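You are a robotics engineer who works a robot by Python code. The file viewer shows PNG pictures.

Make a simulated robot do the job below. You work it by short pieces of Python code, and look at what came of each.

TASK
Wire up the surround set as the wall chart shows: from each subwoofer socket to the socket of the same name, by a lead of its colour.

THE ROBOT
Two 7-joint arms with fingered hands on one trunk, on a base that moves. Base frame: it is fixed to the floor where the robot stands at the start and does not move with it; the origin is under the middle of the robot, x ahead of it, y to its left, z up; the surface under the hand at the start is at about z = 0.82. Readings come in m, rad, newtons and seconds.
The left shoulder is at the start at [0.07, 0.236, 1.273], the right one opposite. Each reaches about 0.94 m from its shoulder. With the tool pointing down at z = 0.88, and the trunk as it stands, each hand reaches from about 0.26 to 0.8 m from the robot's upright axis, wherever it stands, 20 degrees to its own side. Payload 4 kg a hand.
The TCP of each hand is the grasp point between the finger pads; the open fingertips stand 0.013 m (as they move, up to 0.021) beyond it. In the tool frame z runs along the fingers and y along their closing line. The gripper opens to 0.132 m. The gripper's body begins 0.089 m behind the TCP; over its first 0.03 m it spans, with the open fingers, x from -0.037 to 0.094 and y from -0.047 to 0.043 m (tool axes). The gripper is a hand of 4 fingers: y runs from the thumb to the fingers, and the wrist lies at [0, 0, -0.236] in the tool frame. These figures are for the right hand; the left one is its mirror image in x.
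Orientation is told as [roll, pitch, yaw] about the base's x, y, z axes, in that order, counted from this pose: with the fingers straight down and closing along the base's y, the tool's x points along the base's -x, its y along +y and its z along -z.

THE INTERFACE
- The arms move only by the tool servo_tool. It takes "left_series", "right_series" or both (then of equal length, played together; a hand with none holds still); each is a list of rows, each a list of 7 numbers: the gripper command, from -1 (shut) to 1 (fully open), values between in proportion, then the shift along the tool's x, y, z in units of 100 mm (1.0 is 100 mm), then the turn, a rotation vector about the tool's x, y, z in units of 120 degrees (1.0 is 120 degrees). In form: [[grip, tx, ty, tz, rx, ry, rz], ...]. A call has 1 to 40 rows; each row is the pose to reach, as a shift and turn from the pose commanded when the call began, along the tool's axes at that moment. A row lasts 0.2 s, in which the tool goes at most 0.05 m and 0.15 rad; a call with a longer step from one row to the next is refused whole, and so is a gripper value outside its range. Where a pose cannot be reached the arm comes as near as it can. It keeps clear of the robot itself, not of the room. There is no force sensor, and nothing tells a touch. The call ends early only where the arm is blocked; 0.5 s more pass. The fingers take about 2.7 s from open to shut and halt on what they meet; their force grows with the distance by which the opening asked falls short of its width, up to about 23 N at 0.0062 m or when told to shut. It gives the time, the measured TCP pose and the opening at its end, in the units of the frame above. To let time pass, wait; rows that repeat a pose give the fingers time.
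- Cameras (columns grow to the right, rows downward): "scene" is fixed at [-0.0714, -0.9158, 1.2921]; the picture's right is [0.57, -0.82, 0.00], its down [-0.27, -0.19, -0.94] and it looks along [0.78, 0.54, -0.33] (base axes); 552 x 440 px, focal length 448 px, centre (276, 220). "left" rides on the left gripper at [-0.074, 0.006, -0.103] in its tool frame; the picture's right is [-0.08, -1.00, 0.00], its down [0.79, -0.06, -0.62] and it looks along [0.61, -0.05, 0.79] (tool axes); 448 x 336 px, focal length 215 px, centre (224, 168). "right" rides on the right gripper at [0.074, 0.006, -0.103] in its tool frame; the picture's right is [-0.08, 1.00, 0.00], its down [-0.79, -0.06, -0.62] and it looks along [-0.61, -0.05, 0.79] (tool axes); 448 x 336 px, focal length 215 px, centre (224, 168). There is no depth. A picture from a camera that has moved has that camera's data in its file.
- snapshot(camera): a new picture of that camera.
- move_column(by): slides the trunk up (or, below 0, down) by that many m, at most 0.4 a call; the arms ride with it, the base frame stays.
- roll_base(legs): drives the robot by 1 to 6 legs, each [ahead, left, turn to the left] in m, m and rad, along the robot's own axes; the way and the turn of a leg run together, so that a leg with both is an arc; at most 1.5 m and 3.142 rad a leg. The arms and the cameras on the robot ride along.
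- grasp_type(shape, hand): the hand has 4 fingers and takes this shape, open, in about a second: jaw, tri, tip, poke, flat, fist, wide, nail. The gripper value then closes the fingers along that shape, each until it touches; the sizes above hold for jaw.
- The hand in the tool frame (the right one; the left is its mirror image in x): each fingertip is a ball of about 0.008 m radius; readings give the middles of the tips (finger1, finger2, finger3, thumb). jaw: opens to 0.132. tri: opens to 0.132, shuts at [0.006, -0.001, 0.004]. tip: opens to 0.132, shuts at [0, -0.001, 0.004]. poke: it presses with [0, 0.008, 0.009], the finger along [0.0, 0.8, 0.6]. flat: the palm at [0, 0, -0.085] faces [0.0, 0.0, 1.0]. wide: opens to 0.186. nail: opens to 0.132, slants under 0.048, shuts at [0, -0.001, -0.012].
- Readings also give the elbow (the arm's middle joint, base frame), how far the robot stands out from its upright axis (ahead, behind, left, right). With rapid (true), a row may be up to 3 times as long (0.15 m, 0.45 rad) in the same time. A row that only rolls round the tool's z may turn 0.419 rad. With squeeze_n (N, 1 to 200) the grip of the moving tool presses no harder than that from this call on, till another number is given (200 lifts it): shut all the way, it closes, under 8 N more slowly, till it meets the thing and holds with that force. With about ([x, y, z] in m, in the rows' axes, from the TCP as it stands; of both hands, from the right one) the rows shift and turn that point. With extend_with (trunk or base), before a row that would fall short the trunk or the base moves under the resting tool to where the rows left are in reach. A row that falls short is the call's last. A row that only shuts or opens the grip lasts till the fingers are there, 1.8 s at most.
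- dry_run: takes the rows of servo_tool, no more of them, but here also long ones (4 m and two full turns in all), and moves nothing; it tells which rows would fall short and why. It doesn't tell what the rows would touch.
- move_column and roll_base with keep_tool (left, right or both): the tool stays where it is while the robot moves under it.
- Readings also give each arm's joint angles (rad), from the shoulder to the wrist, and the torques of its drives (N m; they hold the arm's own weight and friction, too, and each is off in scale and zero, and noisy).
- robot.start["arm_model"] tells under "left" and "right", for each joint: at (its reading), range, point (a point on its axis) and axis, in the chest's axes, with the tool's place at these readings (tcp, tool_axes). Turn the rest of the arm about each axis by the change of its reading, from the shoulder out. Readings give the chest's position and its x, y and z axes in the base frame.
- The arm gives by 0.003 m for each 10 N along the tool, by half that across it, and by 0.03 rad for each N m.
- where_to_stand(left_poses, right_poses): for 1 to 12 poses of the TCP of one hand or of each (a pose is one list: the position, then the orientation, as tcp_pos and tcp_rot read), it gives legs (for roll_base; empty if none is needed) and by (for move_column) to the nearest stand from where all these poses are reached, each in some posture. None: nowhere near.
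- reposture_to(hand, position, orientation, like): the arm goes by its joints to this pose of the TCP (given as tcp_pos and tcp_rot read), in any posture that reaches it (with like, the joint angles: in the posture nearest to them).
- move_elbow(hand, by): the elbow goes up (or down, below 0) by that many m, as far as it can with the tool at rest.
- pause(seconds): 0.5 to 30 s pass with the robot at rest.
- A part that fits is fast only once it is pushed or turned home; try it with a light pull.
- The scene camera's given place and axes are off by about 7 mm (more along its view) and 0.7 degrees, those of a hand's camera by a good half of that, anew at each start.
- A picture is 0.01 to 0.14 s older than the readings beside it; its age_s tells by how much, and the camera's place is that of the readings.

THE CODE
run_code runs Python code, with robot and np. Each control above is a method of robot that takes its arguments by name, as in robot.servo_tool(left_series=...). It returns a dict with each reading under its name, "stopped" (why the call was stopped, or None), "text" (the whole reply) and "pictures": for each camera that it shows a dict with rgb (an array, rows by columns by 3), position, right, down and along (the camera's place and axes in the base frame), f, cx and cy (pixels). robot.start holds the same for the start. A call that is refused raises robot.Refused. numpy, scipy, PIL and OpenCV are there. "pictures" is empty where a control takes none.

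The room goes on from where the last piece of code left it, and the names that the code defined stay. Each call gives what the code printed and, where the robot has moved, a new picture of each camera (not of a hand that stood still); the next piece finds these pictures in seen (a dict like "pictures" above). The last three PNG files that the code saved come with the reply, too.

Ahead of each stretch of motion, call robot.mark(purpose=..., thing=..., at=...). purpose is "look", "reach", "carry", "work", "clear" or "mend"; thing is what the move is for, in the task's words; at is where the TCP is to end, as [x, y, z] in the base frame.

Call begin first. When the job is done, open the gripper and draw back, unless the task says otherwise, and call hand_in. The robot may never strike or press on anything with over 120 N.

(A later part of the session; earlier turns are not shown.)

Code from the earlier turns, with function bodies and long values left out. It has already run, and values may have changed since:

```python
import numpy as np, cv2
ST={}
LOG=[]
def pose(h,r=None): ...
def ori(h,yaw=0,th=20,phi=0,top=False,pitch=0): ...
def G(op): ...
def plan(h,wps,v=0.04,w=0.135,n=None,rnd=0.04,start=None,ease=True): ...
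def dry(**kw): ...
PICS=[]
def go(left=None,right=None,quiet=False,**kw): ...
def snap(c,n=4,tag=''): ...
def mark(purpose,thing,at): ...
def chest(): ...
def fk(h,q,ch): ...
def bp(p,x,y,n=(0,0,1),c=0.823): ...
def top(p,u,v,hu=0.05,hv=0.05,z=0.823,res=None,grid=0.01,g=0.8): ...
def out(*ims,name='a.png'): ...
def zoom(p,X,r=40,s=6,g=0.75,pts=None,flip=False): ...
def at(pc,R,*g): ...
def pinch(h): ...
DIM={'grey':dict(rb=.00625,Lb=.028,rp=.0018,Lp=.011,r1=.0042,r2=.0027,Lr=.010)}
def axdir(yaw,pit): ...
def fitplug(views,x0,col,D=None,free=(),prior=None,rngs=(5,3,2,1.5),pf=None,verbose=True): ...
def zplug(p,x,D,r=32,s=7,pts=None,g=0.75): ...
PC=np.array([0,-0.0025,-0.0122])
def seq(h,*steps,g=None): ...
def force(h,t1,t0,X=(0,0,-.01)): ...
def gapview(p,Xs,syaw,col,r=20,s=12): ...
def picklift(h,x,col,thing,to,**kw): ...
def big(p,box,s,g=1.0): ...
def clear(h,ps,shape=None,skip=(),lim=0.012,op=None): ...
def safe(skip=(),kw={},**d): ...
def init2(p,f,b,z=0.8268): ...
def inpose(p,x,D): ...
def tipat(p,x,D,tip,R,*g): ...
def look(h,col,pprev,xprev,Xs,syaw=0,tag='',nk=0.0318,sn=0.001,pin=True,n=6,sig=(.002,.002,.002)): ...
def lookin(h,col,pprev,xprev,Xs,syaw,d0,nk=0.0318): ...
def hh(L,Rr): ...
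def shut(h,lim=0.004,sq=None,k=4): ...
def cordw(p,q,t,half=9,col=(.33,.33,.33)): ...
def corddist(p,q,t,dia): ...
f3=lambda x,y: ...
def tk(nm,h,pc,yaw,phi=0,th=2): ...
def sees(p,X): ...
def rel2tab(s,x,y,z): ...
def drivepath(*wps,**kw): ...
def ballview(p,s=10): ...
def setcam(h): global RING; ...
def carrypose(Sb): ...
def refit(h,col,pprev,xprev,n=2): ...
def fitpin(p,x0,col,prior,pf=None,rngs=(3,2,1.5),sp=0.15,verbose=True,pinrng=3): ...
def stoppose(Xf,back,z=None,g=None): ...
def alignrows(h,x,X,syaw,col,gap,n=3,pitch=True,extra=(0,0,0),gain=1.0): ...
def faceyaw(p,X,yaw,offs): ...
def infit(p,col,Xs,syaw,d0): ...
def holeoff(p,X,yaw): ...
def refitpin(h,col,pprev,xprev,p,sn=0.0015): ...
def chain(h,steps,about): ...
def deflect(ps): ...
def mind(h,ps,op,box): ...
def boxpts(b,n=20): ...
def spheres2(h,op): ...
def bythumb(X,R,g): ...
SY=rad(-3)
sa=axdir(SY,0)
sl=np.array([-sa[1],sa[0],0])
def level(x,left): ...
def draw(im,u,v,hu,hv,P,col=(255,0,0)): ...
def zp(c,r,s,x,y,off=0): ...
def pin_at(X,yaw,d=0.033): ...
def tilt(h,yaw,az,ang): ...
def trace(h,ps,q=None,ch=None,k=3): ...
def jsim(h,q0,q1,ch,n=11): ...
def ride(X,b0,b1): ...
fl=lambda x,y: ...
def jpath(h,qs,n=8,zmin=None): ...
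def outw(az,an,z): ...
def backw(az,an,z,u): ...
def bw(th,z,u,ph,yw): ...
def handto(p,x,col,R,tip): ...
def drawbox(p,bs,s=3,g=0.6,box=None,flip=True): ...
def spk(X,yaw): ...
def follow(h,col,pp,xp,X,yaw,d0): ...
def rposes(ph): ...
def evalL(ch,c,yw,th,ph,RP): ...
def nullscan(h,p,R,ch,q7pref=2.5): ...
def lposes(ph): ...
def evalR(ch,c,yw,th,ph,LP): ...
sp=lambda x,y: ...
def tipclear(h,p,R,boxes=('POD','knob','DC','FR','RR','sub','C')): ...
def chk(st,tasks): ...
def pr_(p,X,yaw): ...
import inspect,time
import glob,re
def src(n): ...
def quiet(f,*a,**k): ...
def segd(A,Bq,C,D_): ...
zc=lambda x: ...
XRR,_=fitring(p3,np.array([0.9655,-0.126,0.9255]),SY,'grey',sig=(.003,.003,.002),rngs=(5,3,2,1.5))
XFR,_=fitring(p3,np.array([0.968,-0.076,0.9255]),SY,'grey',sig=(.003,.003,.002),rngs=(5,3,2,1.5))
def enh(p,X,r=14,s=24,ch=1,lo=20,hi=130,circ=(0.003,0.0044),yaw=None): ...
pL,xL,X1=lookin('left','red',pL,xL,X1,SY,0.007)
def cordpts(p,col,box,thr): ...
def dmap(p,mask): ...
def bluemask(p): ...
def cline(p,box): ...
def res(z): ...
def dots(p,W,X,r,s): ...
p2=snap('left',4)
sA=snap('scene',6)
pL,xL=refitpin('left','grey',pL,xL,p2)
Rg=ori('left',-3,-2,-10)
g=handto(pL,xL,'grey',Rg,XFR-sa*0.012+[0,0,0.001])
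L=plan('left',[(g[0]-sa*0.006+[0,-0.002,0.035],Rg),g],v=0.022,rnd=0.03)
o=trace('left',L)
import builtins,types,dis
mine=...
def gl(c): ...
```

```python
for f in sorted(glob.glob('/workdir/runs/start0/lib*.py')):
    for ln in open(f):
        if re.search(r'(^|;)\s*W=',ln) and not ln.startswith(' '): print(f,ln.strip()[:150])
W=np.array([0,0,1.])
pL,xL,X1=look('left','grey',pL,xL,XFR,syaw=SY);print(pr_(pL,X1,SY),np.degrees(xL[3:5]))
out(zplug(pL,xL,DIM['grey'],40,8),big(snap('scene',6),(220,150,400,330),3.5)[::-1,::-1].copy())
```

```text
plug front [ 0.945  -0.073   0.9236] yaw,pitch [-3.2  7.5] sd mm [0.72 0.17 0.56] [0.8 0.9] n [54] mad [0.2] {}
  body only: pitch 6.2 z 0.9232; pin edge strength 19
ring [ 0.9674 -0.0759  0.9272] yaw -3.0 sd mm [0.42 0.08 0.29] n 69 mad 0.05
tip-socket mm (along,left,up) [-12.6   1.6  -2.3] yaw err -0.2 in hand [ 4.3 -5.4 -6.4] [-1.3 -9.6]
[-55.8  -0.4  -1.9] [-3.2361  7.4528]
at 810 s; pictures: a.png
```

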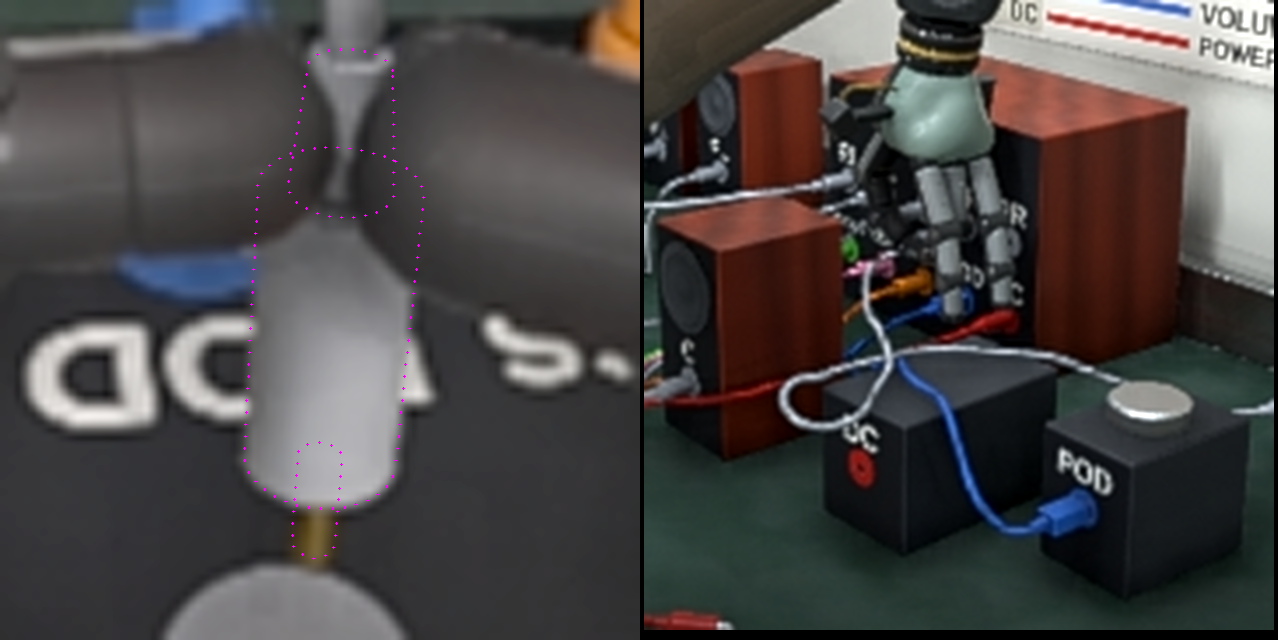

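```python
d_=sa*0.0095-sl*0.0014+W*0.0021
go(left=seq('left',d_*0.6,d_))
pL,xL,X1=look('left','grey',pL,xL,X1,syaw=SY,pin=False);print(pr_(pL,X1,SY),np.degrees(xL[3:5]))
out(zplug(pL,xL,DIM['grey'],40,8),zoom(pL,X1-sa*0.003,16,20))
```

```text
t 810.7 rows 2 err mm [1.9 1.4 2. ] deg [0. 0. 0.]
left tcp [ 0.92   -0.0757  0.9165] z [-0.03   0.176 -0.984] y [-0.056 -0.983 -0.174] open 0.0 q [ 2.    0.78 -2.42  1.23 -1.3   0.34  0.62] elbow [ 0.67 -0.04  1.31]
plug front [ 0.955  -0.0757  0.9242] yaw,pitch [-2.9  6.1] sd mm [0.82 0.21 0.8 ] [0.9 2.4] n [59] mad [0.1] {}
ring [ 0.9667 -0.0771  0.9264] yaw -3.0 sd mm [0.45 0.08 0.33] n 57 mad 0.06
tip-socket mm (along,left,up) [-1.8  0.8 -1.1] yaw err 0.1 in hand [ 3.1 -2.5 -4.1] [-1.4 -8.2]
[-45.3  -1.5   0.5] [-2.8831  6.105 ]
at 811 s; pictures: scene, left, a.png
```

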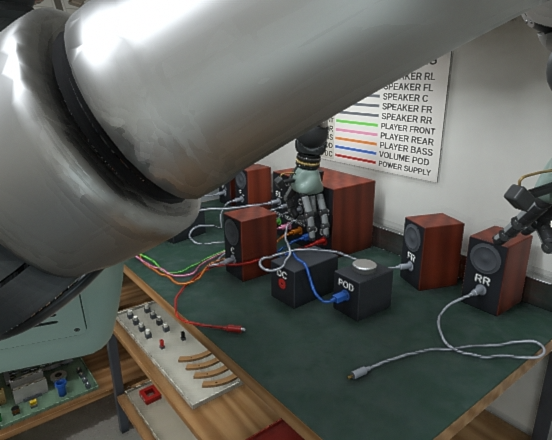

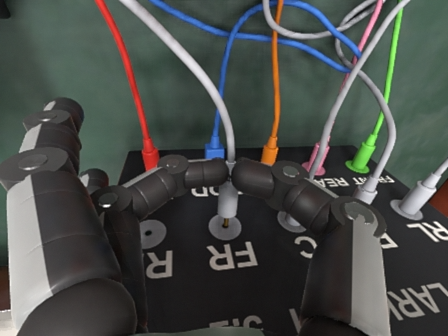

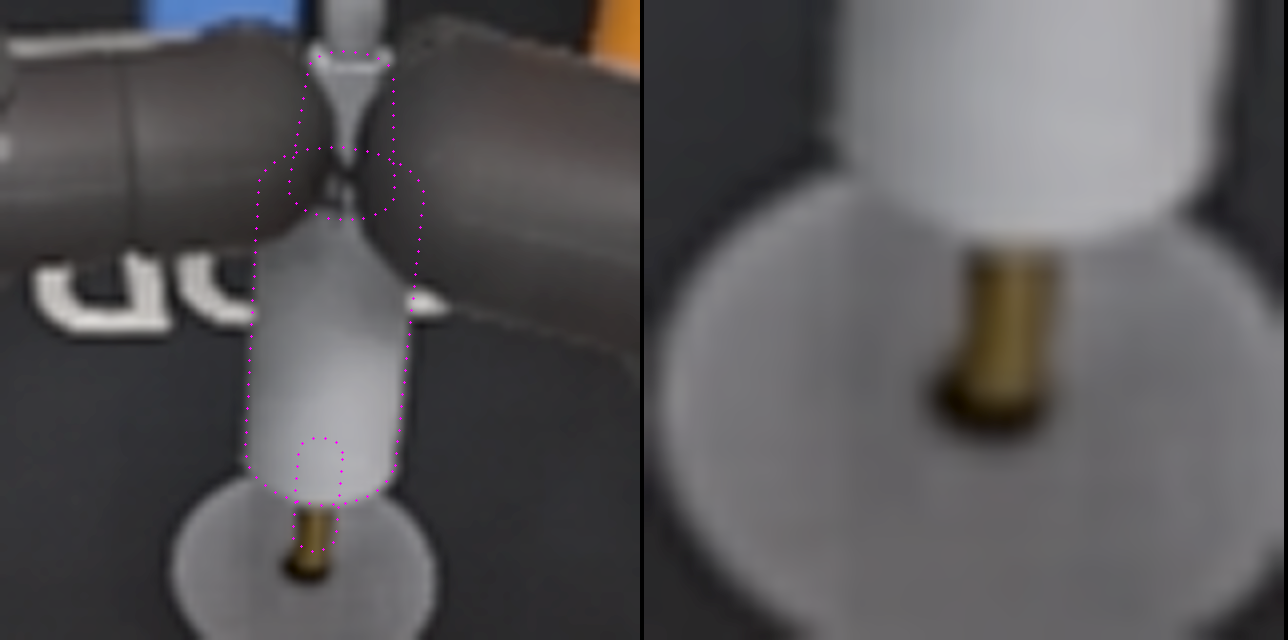

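```python
T0=LOG[-1];mark('work','grey plug into subwoofer FR',pose('left')[0]+sa*0.013)
d_=sa*0.0048-sl*0.0007-W*0.0004
go(left=seq('left',d_*0.55,d_))
pL,xL,X1=lookin('left','grey',pL,xL,X1,SY,0.003);print(pr_(pL,X1,SY))
out(zplug(pL,xL,DIM['grey'],40,8),zoom(pL,X1-sa*0.003,16,20))
```

```text
t 811.3 rows 2 err mm [-1.5  0.6 -1.7] deg [-0.06 -0.05  0.23]
left tcp [ 0.9233 -0.0761  0.9144] z [-0.029  0.175 -0.984] y [-0.052 -0.984 -0.173] open 0.0 q [ 1.99  0.77 -2.42  1.21 -1.3   0.35  0.61] elbow [ 0.67 -0.04  1.31]
depth 0.7 yaw err -0.7 pitch 9.4 in hand [ 2.3 -2.9 -5.6] [ -1.  -11.6] socket [ 0.9664 -0.077   0.9272] moved [-0.4  0.1  0.8] open 0.0
force on hand [-0.3  0.   0.1] resid [-0.1  0.2  0.2 -0.4 -0.   0.1 -0.2]
[-41.8  -1.5   0.1]
at 811 s; pictures: scene, left, a.png
```

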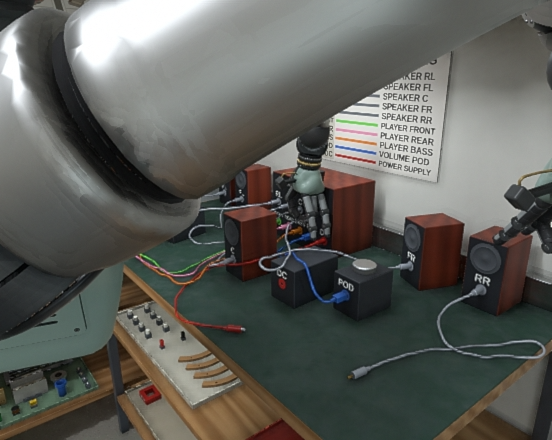

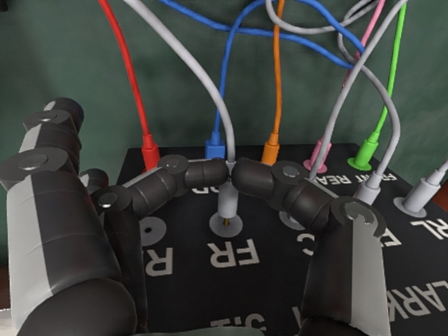

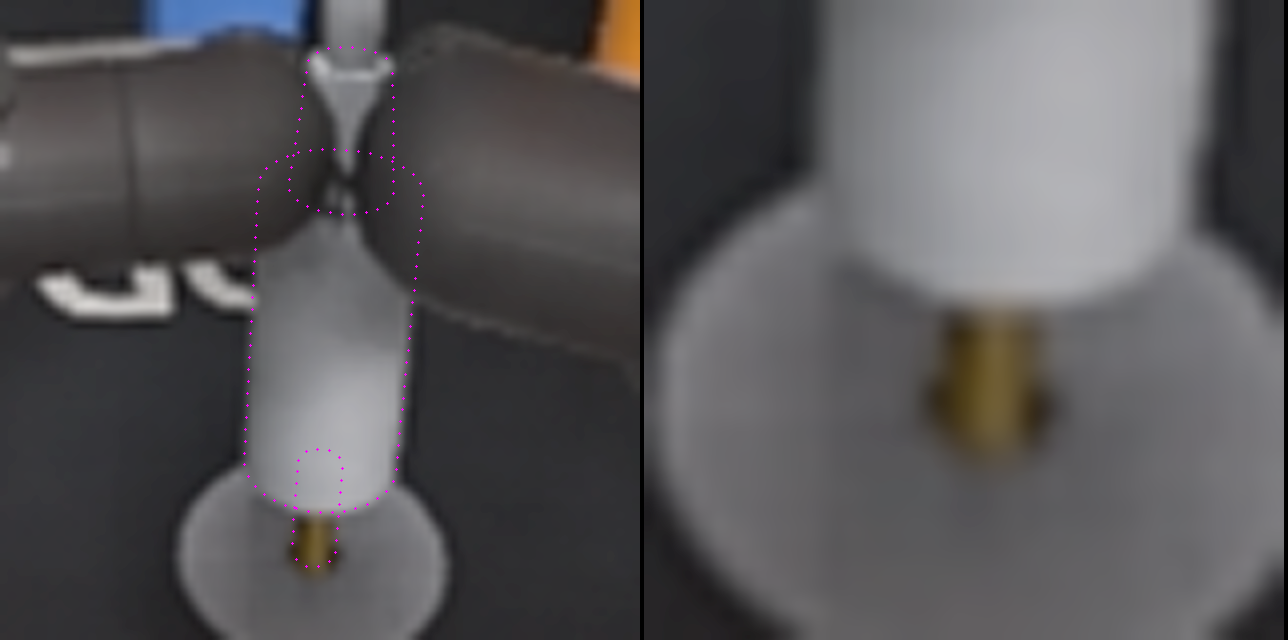

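```python
go(left=seq('left',-W*0.0016,-W*0.002+sa*0.002))
pL,xL,X1=lookin('left','grey',pL,xL,X1,SY,0.002);print(pr_(pL,X1,SY))
out(zplug(pL,xL,DIM['grey'],40,8),zoom(pL,X1-sa*0.003,16,20))
```

```text
t 812.5 rows 2 err mm [-0.8 -2.1  0.5] deg [0. 0. 0.]
left tcp [ 0.9245 -0.0783  0.9129] z [-0.029  0.175 -0.984] y [-0.052 -0.984 -0.173] open 0.0 q [ 1.98  0.76 -2.42  1.2  -1.29  0.35  0.61] elbow [ 0.67 -0.04  1.31]
depth 1.5 yaw err -0.6 pitch 12.0 in hand [ 1.1 -5.4 -5.1] [ -1.5 -14.1] socket [ 0.9654 -0.0765  0.9274] moved [-1.   0.5  0.3] open 0.0
force on hand [-1.8  0.4 -0.8] resid [ 0.1  0.5 -0.2 -0.7  0.1  0.4 -0.3]
[-40.1  -2.2  -1.1]
at 812 s; pictures: scene, a.png
```

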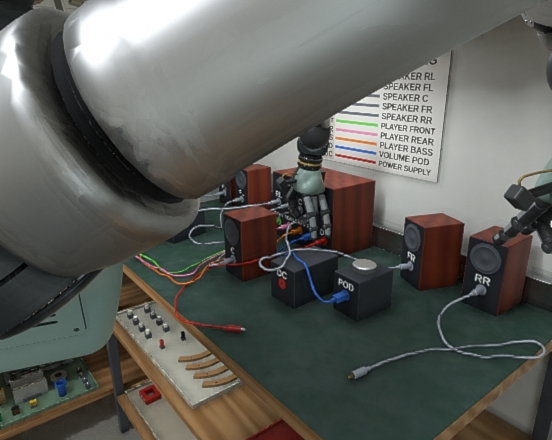

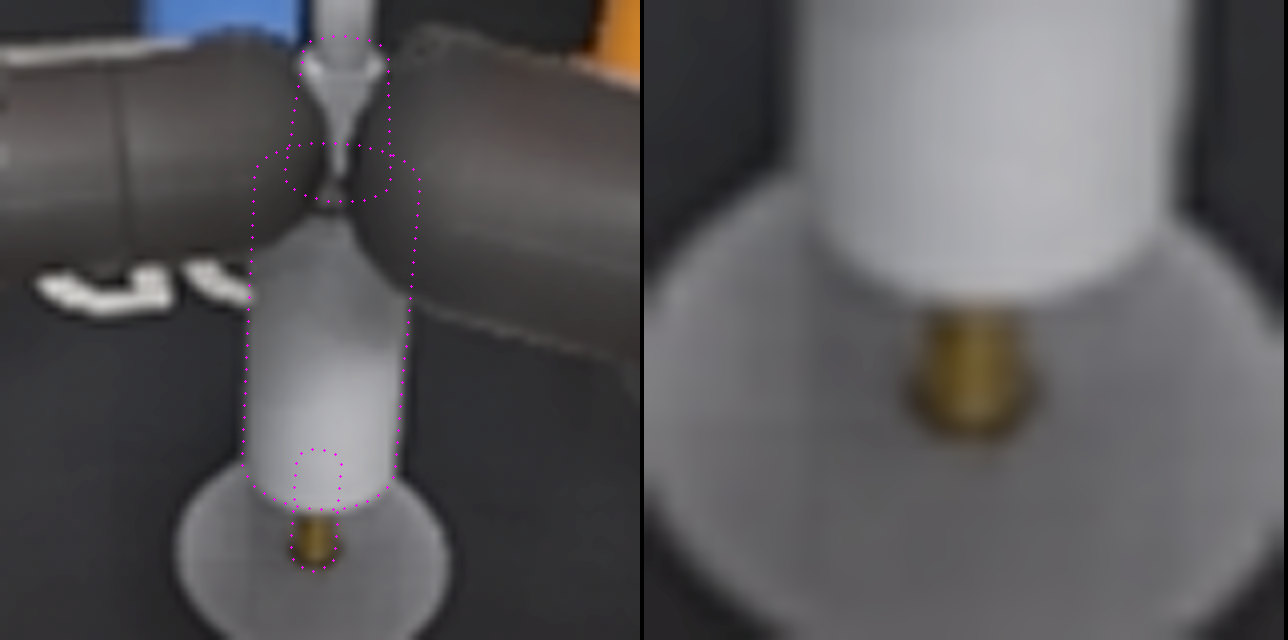

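```python
pc=pinch('left')
L=chain('left',[(sa*0.0025+W*0.0015,-sl*1),(sa*0.0045+W*0.0045+sl*0.0005,-sl*3),(sa*0.007+W*0.006+sl*0.0008,-sl*5)],pc)
go(left=L)
pL,xL,X1=lookin('left','grey',pL,xL,X1,SY,0.006);print(pr_(pL,X1,SY))
out(zplug(pL,xL,DIM['grey'],40,8),zoom(pL,X1-sa*0.003,16,20))
```

```text
t 813.5 rows 3 err mm [-2.8  2.2  0.2] deg [0.27 0.23 0.3 ]
left tcp [ 0.9298 -0.0758  0.9191] z [ 0.051  0.175 -0.983] y [-0.032 -0.984 -0.177] open 0.0 q [ 2.02  0.82 -2.4   1.29 -1.25  0.25  0.67] elbow [ 0.66 -0.03  1.31]
depth 5.6 yaw err -3.1 pitch 5.3 in hand [ 1.1 -3.9 -4.7] [ 3.2 -3.4] socket [ 0.9666 -0.0765  0.928 ] moved [ 1.2 -0.   0.6] open 0.0
force on hand [-8.2  1.1 -1.2] resid [-1.3 -0.8  1.3  0.1 -0.4 -0.6  0.4]
[-35.9  -1.4   4.1]
at 813 s; pictures: scene, left, a.png
```

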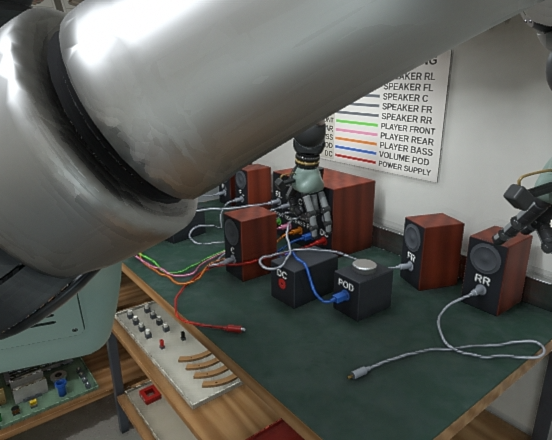

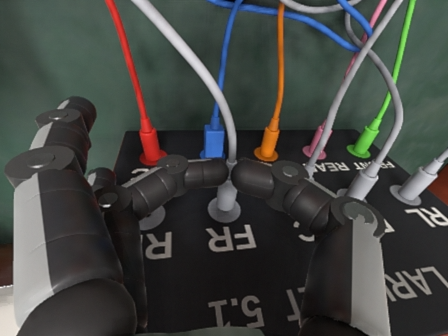

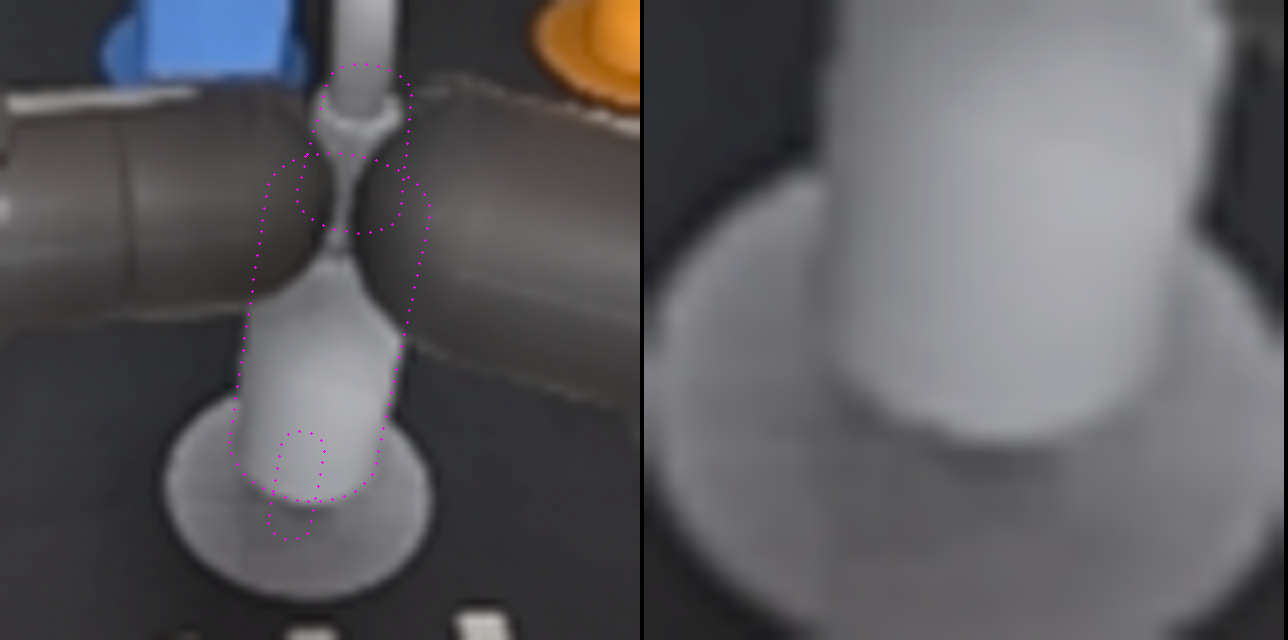

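```python
pc=pinch('left')
L=chain('left',[(sa*0.003+W*0.0005-sl*0.001,-sl*1),(sa*0.0065+W*0.0008-sl*0.0017,-sl*2),(sa*0.0095+W*0.001-sl*0.002,-sl*3)],pc)
go(left=L)
time.sleep(.4);p7=snap('left',10);x7,X7=infit(p7,'grey',X1,SY,0.0095);force('left',LOG[-1],T0)
out(gapview(p7,X7,SY,'grey'))
```

```text
t 814.4 rows 3 err mm [-4.2  2.6 -0. ] deg [-0.05  0.65 -0.41]
left tcp [ 0.9356 -0.0757  0.9201] z [ 0.093  0.171 -0.981] y [-0.032 -0.984 -0.174] open 0.0 q [ 2.02  0.84 -2.39  1.31 -1.23  0.21  0.69] elbow [ 0.65 -0.02  1.31]
589 depth 9.7 yaw -0.7 pitch 1.3 ring [ 0.967  -0.0755  0.9275] pinch-ring [-31.2  -2.1   4.3] hand yaw -2.7
force on hand [-17.6   3.   -1.6] resid [-1.2  0.6  1.9  0.6 -0.4 -0.8  2.5]
at 814 s; pictures: scene, left, a.png
```

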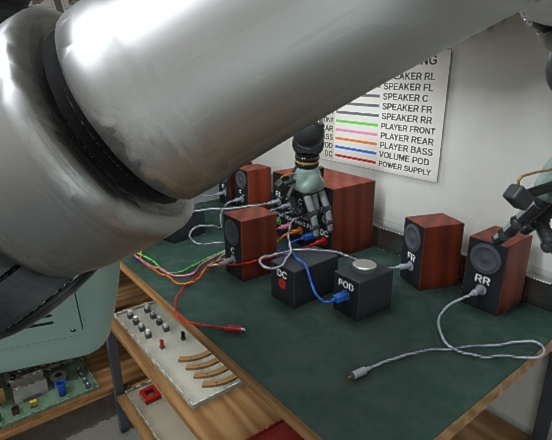

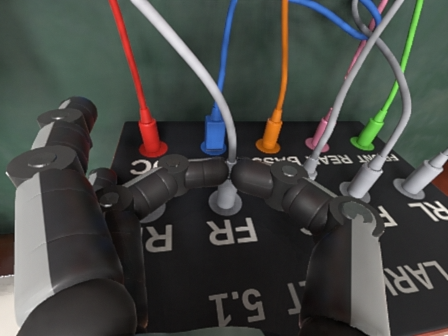

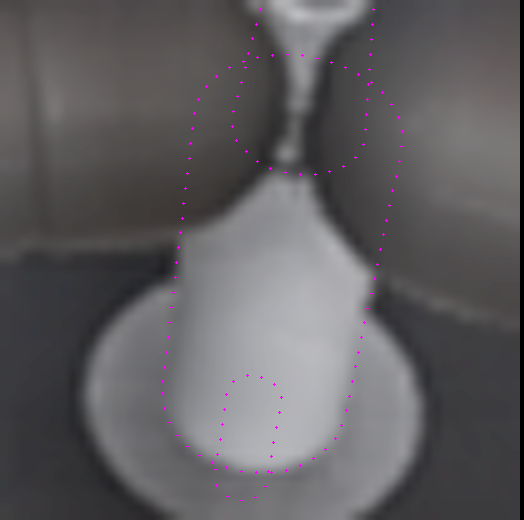

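```python
mark('work','grey plug in subwoofer FR (light pull)',pose('left')[0]-sa*0.004)
go(left=seq('left',-sa*0.006+sl*0.0005,-sa*0.012+sl*0.0012))
time.sleep(.4);p8=snap('left',10);x8,X8=infit(p8,'grey',X7,SY,0.0095);force('left',LOG[-1],T0)
out(gapview(p8,X8,SY,'grey'))
```

```text
t 815.1 rows 2 err mm [11.1 -5.6 -0.9] deg [-0.15 -0.62 -0.18]
left tcp [ 0.9348 -0.0795  0.9192] z [ 0.104  0.168 -0.98 ] y [-0.033 -0.984 -0.172] open 0.0 q [ 2.04  0.86 -2.38  1.36 -1.23  0.18  0.71] elbow [ 0.65 -0.01  1.31]
590 depth 9.3 yaw 1.8 pitch 1.7 ring [ 0.9664 -0.0764  0.9269] pinch-ring [-31.9  -3.9   4.3] hand yaw -2.9
force on hand [ 3.2  3.1 -1. ] resid [-1.1  0.5  2.   2.2 -0.5 -1.5  1.5]
at 815 s; pictures: scene, a.png
```

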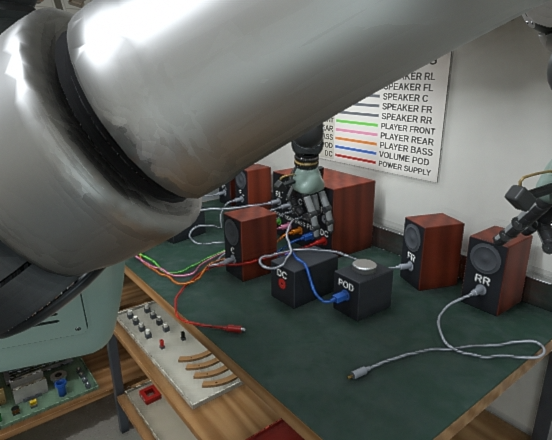

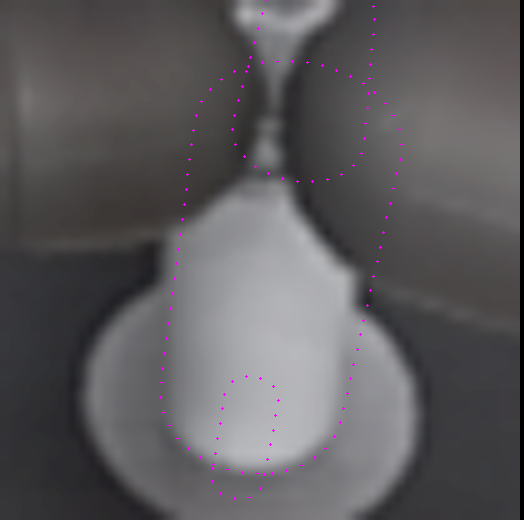

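```python
pG=[p for p in PICS if p.get('cam')=='left' and 'pose' in p and np.linalg.norm(p['pose'][0]-[0.6793,-0.5013,1.007])<0.003][-1]
f0=bp(pG,211,56,c=0.8263);b0=bp(pG,232,62,c=0.8263);d_=f0-b0
xg,_=fitplug([pG],np.r_[f0,np.arctan2(d_[1],d_[0])%(2*np.pi)-2*np.pi,0],'grey',prior=[.008,.008,.0003,.3,.01],rngs=(5,3,2,1.5))
pG2=[p for p in PICS if p.get('cam')=='left' and 'pose' in p and np.linalg.norm(p['pose'][0]-[0.8222,-0.3224,1.1286])<0.003][-1]
out(top(pG,0.82,-0.56,0.2,0.13,grid=0.05,res=0.0005),top(pG2,0.92,-0.50,0.13,0.2,grid=0.05,res=0.0005),name='a.png')
out(big(pG,(300,85,448,190),7),name='b.png')
```

```text
plug front [ 0.6612 -0.5082  0.8263] yaw,pitch [-186.8    0. ] sd mm [0.28 0.22 0.3 ] [0.6 0.6] n [62] mad [0.11] {}
at 815 s; pictures: a.png, b.png
```

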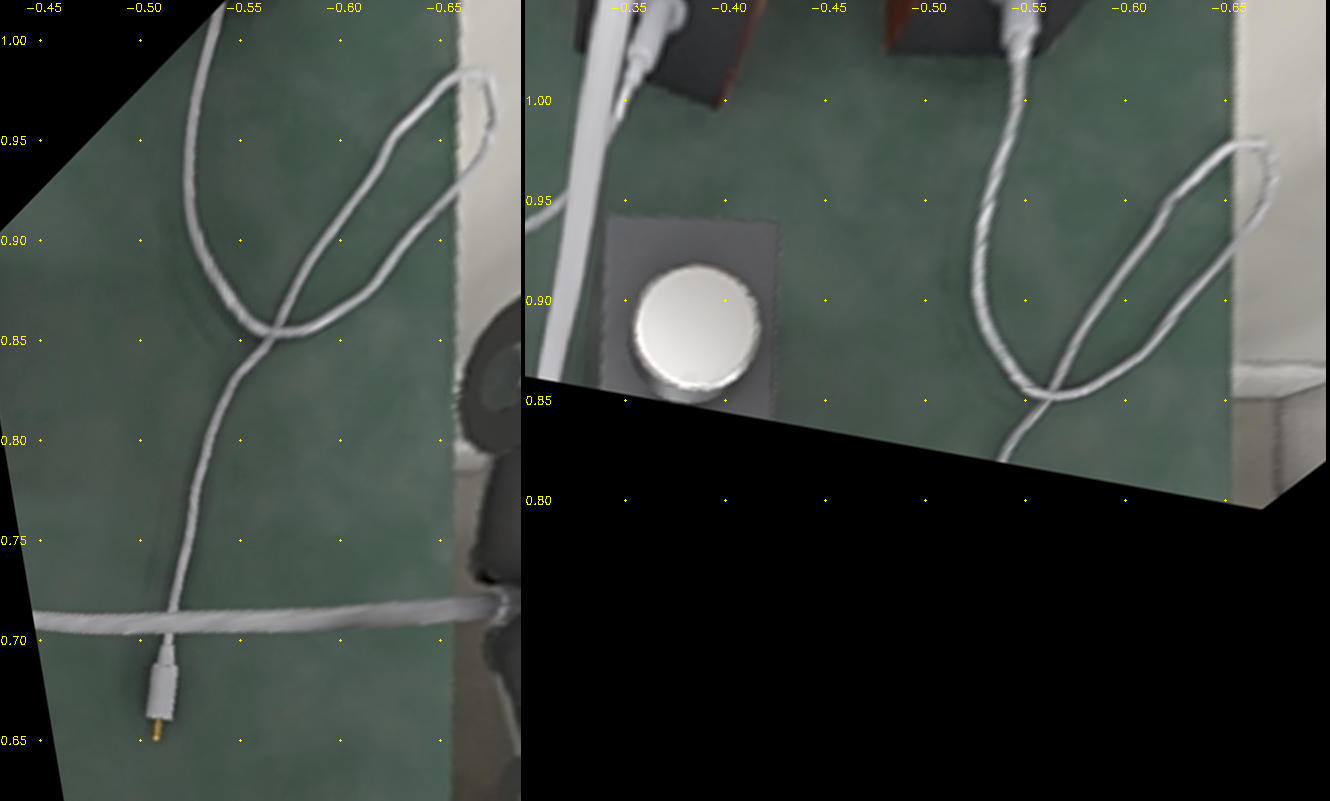

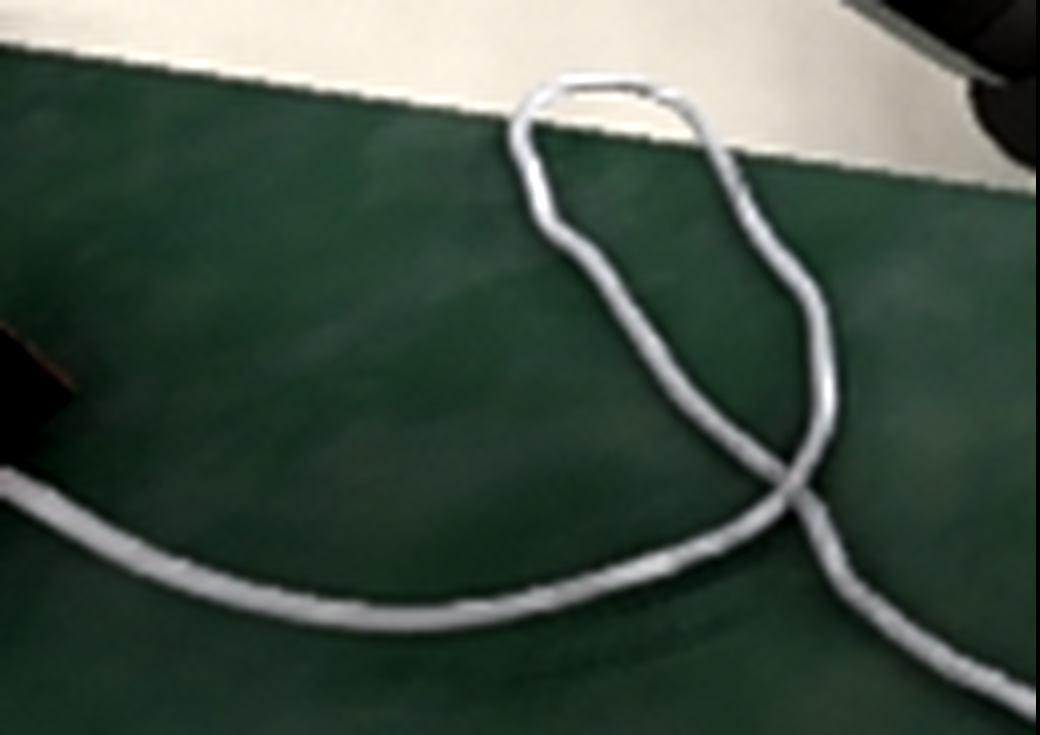

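```python
p,R=pose('left');g0=G(0.02)
L=[(p,R,g0)]+[(a,b,g0) for a,b,c in plan('left',[(p-R[:,2]*0.03+np.array([-0.003,0.002,0]),R),(p-R[:,2]*0.085+np.array([-0.02,0.0,0]),R)],v=0.026)]
mark('clear','grey plug in subwoofer FR',L[-1][0]);safe(left=L)
pl=snap('left',6);sA=snap('scene',6);out(big(pl,(0,0,448,336),2),big(sA,(220,150,400,330),3.5)[::-1,::-1].copy())
gp=xg[:3]-axdir(xg[3],0)*0.0318;gp[2]=0.8288;Rh=ori('left',np.degrees(xg[3]),4,3)
L=plan('left',[at((0.79,-0.32,1.01),ori('left',-85,4,0),G(0.018)),at((0.70,-0.49,0.95),ori('left',-165,4,3),G(0.018)),at(gp+[0,0,0.03],Rh,G(0.018))],v=0.04,w=0.14,rnd=0.06)
print(len(L));o=trace('left',L);print(hh(L,[pose('right')]),clear('left',L,lim=0.02),dry(left=L)[:60])
```

```text
left 6 rows; near: sub-palm 5mm@0, sub-spare 7mm@0
t 817.4 rows 6 err mm [-4.   1.2  2.3] deg [-0.18 -0.11  0.27]
left tcp [ 0.902  -0.0925  1.0048] z [ 0.105  0.166 -0.981] y [-0.028 -0.985 -0.169] open 0.0189 q [ 2.22  0.91 -2.32  1.5  -1.43  0.2   0.74] elbow [0.63 0.01 1.35]
25
max err 0.0001 min margin 0.00 elbows [[0.63, 0.01, 1.34], [0.63, 0.01, 1.34], [0.64, -0.01, 1.34], [0.65, -0.03, 1.35], [0.67, -0.07, 1.35], [0.68, -0.12, 1.35], [0.68, -0.18, 1.35], [0.69, -0.24, 1.33], [0.69, -0.27, 1.27], [0.69, -0.27, 1.27]] q [ 1.76  0.13 -2.04  1.6  -1.17  0.25 -1.49]
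hands apart 0.095 at row 24 (wrist-spare)
left 25 rows; near: 
0.09462823766672157 True every row is in reach
left fingertips at the last pose, as n
at 817 s; pictures: scene, left, a.png
```

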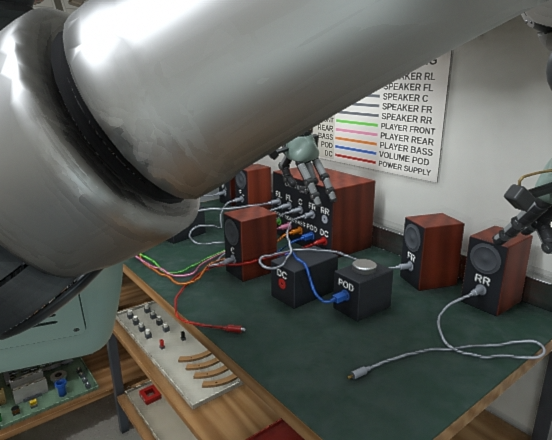

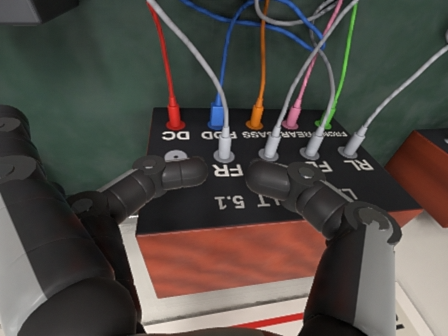

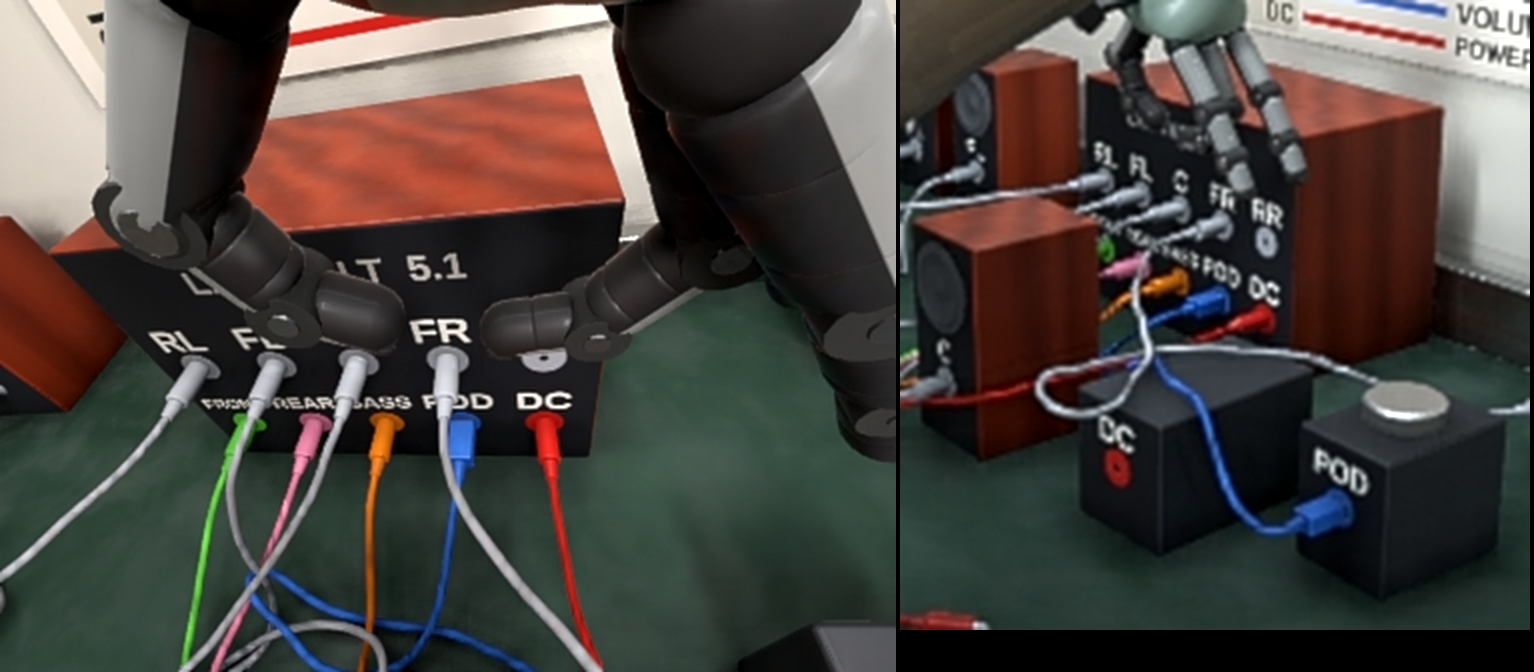

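```python
mark('reach','grey lead of speaker RR',L[-1][0]);safe(left=L)
time.sleep(.4);pH=snap('left',6,'hover')
xr,_=fitplug([pH],xg,'grey',prior=[.005,.005,.0003,.1,.01],rngs=(6,4,2,1.5));gp=xr[:3]-axdir(xr[3],0)*0.0318;print(((xr-xg)[:3]*1e3).round(1),pinch('left')-gp)
out(zplug(pH,xr,DIM['grey'],45,7))
```

```text
left 25 rows; near: 
t 823.5 rows 25 err mm [ 0.8  0.7 -6.8] deg [ 0.54 -0.05  0.09]
left tcp [ 0.6931 -0.508   0.84  ] z [-0.062  0.069 -0.996] y [0.116 0.991 0.062] open 0.0186 q [ 1.9   0.05 -2.26  1.66 -0.93  0.35 -1.38] elbow [ 0.67 -0.29  1.31]
plug front [ 0.6593 -0.5064  0.8264] yaw,pitch [-186.9    0.1] sd mm [0.37 0.1  0.28] [0.3 0.6] n [91] mad [0.1] {}
[-1.9  1.8  0.2] [ 0.0027 -0.0011  0.0255]
at 824 s; pictures: scene, left, a.png
```

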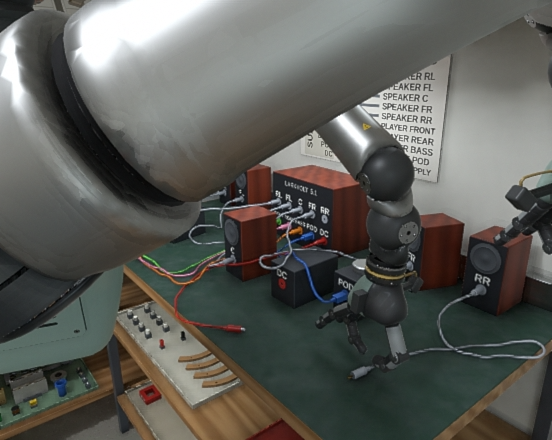

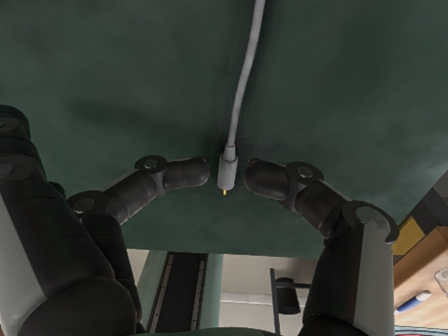

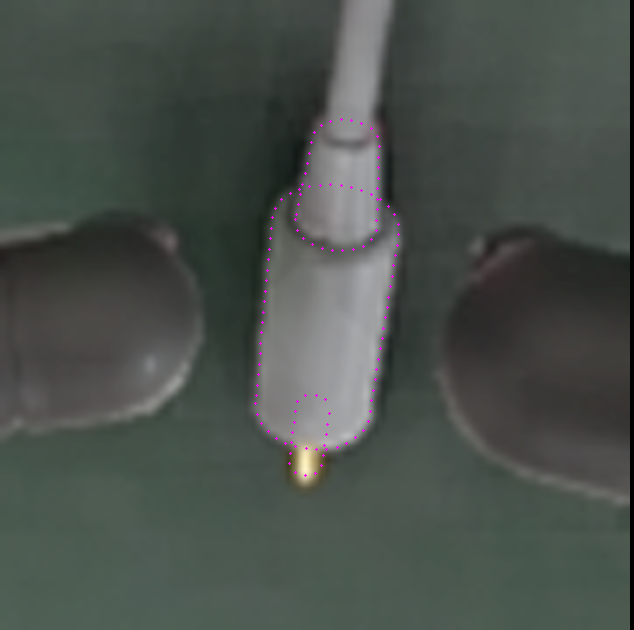

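```python
pL,xL=picklift('left',xr,'grey','grey lead of speaker RR',XRR-sa*0.05,th=4,phi=3,op=0.018,via=0.012)
pL,xL=refitpin('left','grey',pL,xL,pL);out(zplug(pL,xL,DIM['grey'],32,8),name='b.png')
```

```text
left 4 rows; near: bench-tip -1mm@3, bench-spare 3mm@3, bench-thumb 6mm@3
closed 0.0017 [[-0.0228, 0.0961, -0.0065], [-0.0005, 0.0071, -0.0114], [0.0225, 0.0948, -0.0062], [0.0001, -0.0126, -0.0125]] [ 0.6899 -0.5098  0.8298]
plug front [ 0.6583 -0.5044  0.8268] yaw,pitch [-188.9   -0. ] sd mm [0.68 0.13 0.44] [0.6 0.6] n [57] mad [0.14] {}
plug front [ 0.6572 -0.5045  0.8526] yaw,pitch [171.6  -0.3] sd mm [0.93 0.14 0.69] [0.6 2.6] n [57] mad [0.13] {}
open 0.0008 in-hand shift mm [ 0.7 -0.2  0.5]
plug front [ 0.6582 -0.5046  0.8536] yaw,pitch [171.3   3. ] sd mm [0.92 0.14 0.63] [0.6 0.9] n [57] mad [0.11] {}
  body only: pitch 0.6 z 0.8531; pin edge strength 31
in hand [ 0.8 -2.  -8.2] [1.7 1. ]
at 827 s; pictures: scene, left, a.png, b.png
```

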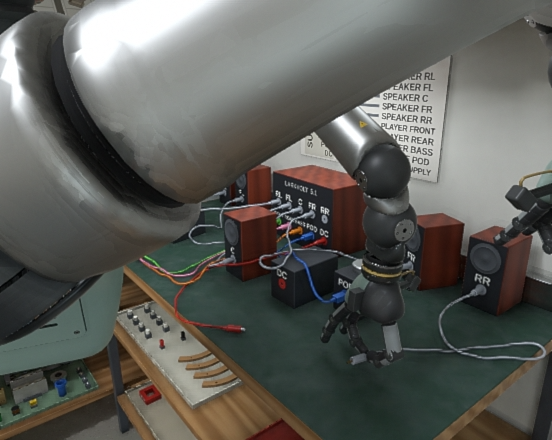

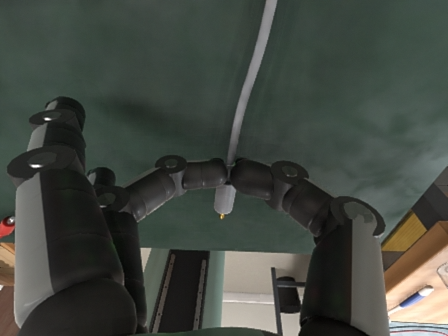

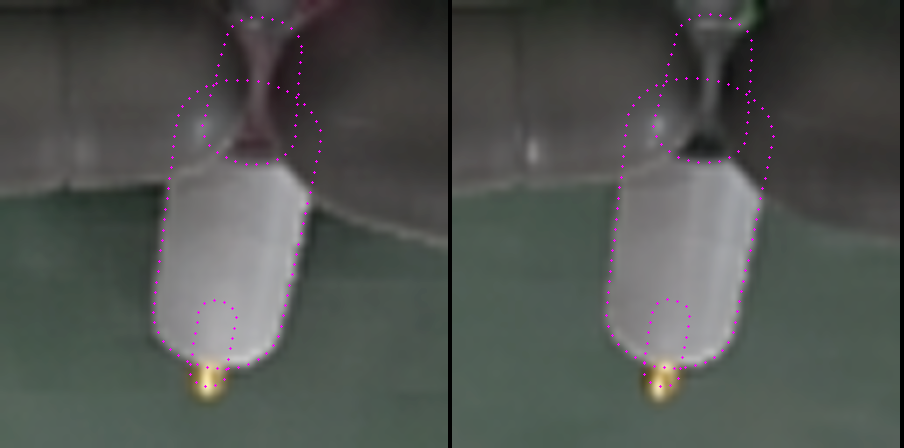

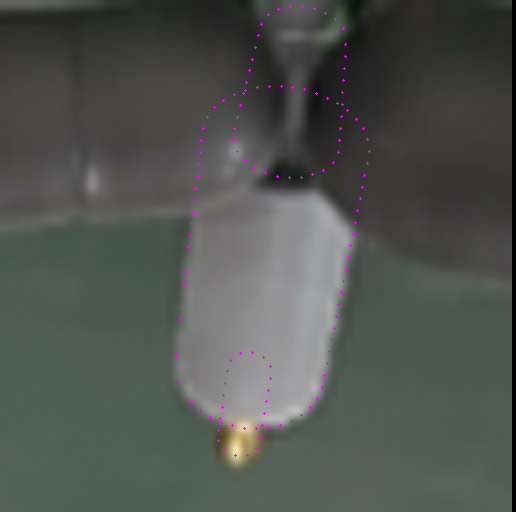

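```python
wp1=[at((0.72,-0.49,0.97),ori('left',-150,12,0)),at((0.82,-0.475,1.08),ori('left',-75,35,0)),at((0.96,-0.44,1.09),ori('left',-8,55,0))]
L=plan('left',wp1,v=0.035,w=0.135,rnd=0.06);print(len(L));o=trace('left',L);print([round(x[1],2) for x in o]);print(hh(L,[pose('right')]),clear('left',L,lim=0.03),dry(left=L)[:200])
chh=chest();ptsR=fk('right',np.array(ST['right_joint angles']),chh)[2]
print([round(segd(*fk('left',x[3],chh)[2][[3,5]],ptsR[3],ptsR[5]),2) for x in o[::3]])
L2=plan('left',[at((0.96,-0.23,1.075),ori('left',-3,50,0)),at((0.895,-0.135,1.01),ori('left',-3,9,-6))],start=L[-1][:2],v=0.03,rnd=0.06);o2=trace('left',L2,q=o[-1][3]);print([round(x[1],2) for x in o2]);clear('left',L2,lim=0.03)
```

```text
26
max err 0.0001 min margin 0.25 elbows [[0.7, -0.26, 1.28], [0.69, -0.21, 1.32], [0.69, -0.16, 1.33], [0.69, -0.1, 1.31], [0.68, -0.07, 1.3], [0.67, -0.04, 1.29], [0.67, -0.04, 1.28], [0.68, -0.06, 1.29], [0.69, -0.12, 1.31], [0.69, -0.13, 1.31]] q [ 1.89  0.54 -1.8   1.73 -1.22 -0.67  1.28]
[np.float64(0.3), np.float64(0.3), np.float64(0.31), np.float64(0.32), np.float64(0.32), np.float64(0.32), np.float64(0.34), np.float64(0.35), np.float64(0.36), np.float64(0.37), np.float64(0.38), np.float64(0.39), np.float64(0.4), np.float64(0.41), np.float64(0.42), np.float64(0.43), np.float64(0.43), np.float64(0.43), np.float64(0.42), np.float64(0.41), np.float64(0.39), np.float64(0.37), np.float64(0.33), np.float64(0.29), np.float64(0.26), np.float64(0.25)]
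hands apart 0.088 at row 18 (spare-spare)
left 26 rows; near: bench-spare 25mm@0
0.08842335449509042 True every row is in reach
left fingertips at the last pose, as now bent (base frame): [[0.752, -0.777, 1.063], [0.786, -0.709, 1.089], [0.779, -0.785, 1.099], [0.793, -0.692, 1.089]]
[np.float64(0.29), np.float64(0.28), np.float64(0.3), np.float64(0.33), np.float64(0.36), np.float64(0.38), np.float64(0.38), np.float64(0.36), np.float64(0.32)]
max err 0.0001 min margin 0.04 elbows [[0.69, -0.11, 1.31], [0.67, -0.03, 1.29], [0.63, 0.03, 1.27], [0.62, 0.04, 1.3], [0.63, 0.02, 1.32], [0.63, 0.02, 1.32]] q [ 2.13  0.95 -2.15  1.59 -1.43  0.12  0.82]
[np.float64(0.25), np.float64(0.25), np.float64(0.25), np.float64(0.25), np.float64(0.25), np.float64(0.26), np.float64(0.26), np.float64(0.23), np.float64(0.18), np.float64(0.14), np.float64(0.1), np.float64(0.07), np.float64(0.05), np.float64(0.04)]
left 14 rows; near:
at 827 s; pictures: scene
```

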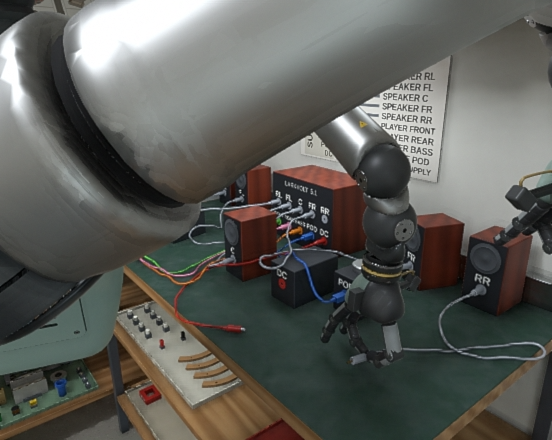

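```python
L=plan('left',wp1[:2],v=0.035,w=0.135,rnd=0.06)
safe(left=L,kw=dict(squeeze_n=11))
time.sleep(.4);p2=snap('left',4);sA=snap('scene',6);out(big(p2,(0,0,448,336),2),big(sA,(300,130,552,400),3)[::-1,::-1].copy())
```

```text
left 17 rows; near: 
t 831.6 rows 17 err mm [-0.   0.6 -0.1] deg [-0.26 -0.17 -0.04]
left tcp [ 0.8194 -0.4818  1.0699] z [ 0.15  -0.558 -0.816] y [-0.966 -0.258 -0.002] open 0.0003 q [ 1.92  0.8  -1.72  1.87 -0.97  0.18  0.18] elbow [ 0.67 -0.04  1.31]
at 832 s; pictures: scene, left, a.png
```

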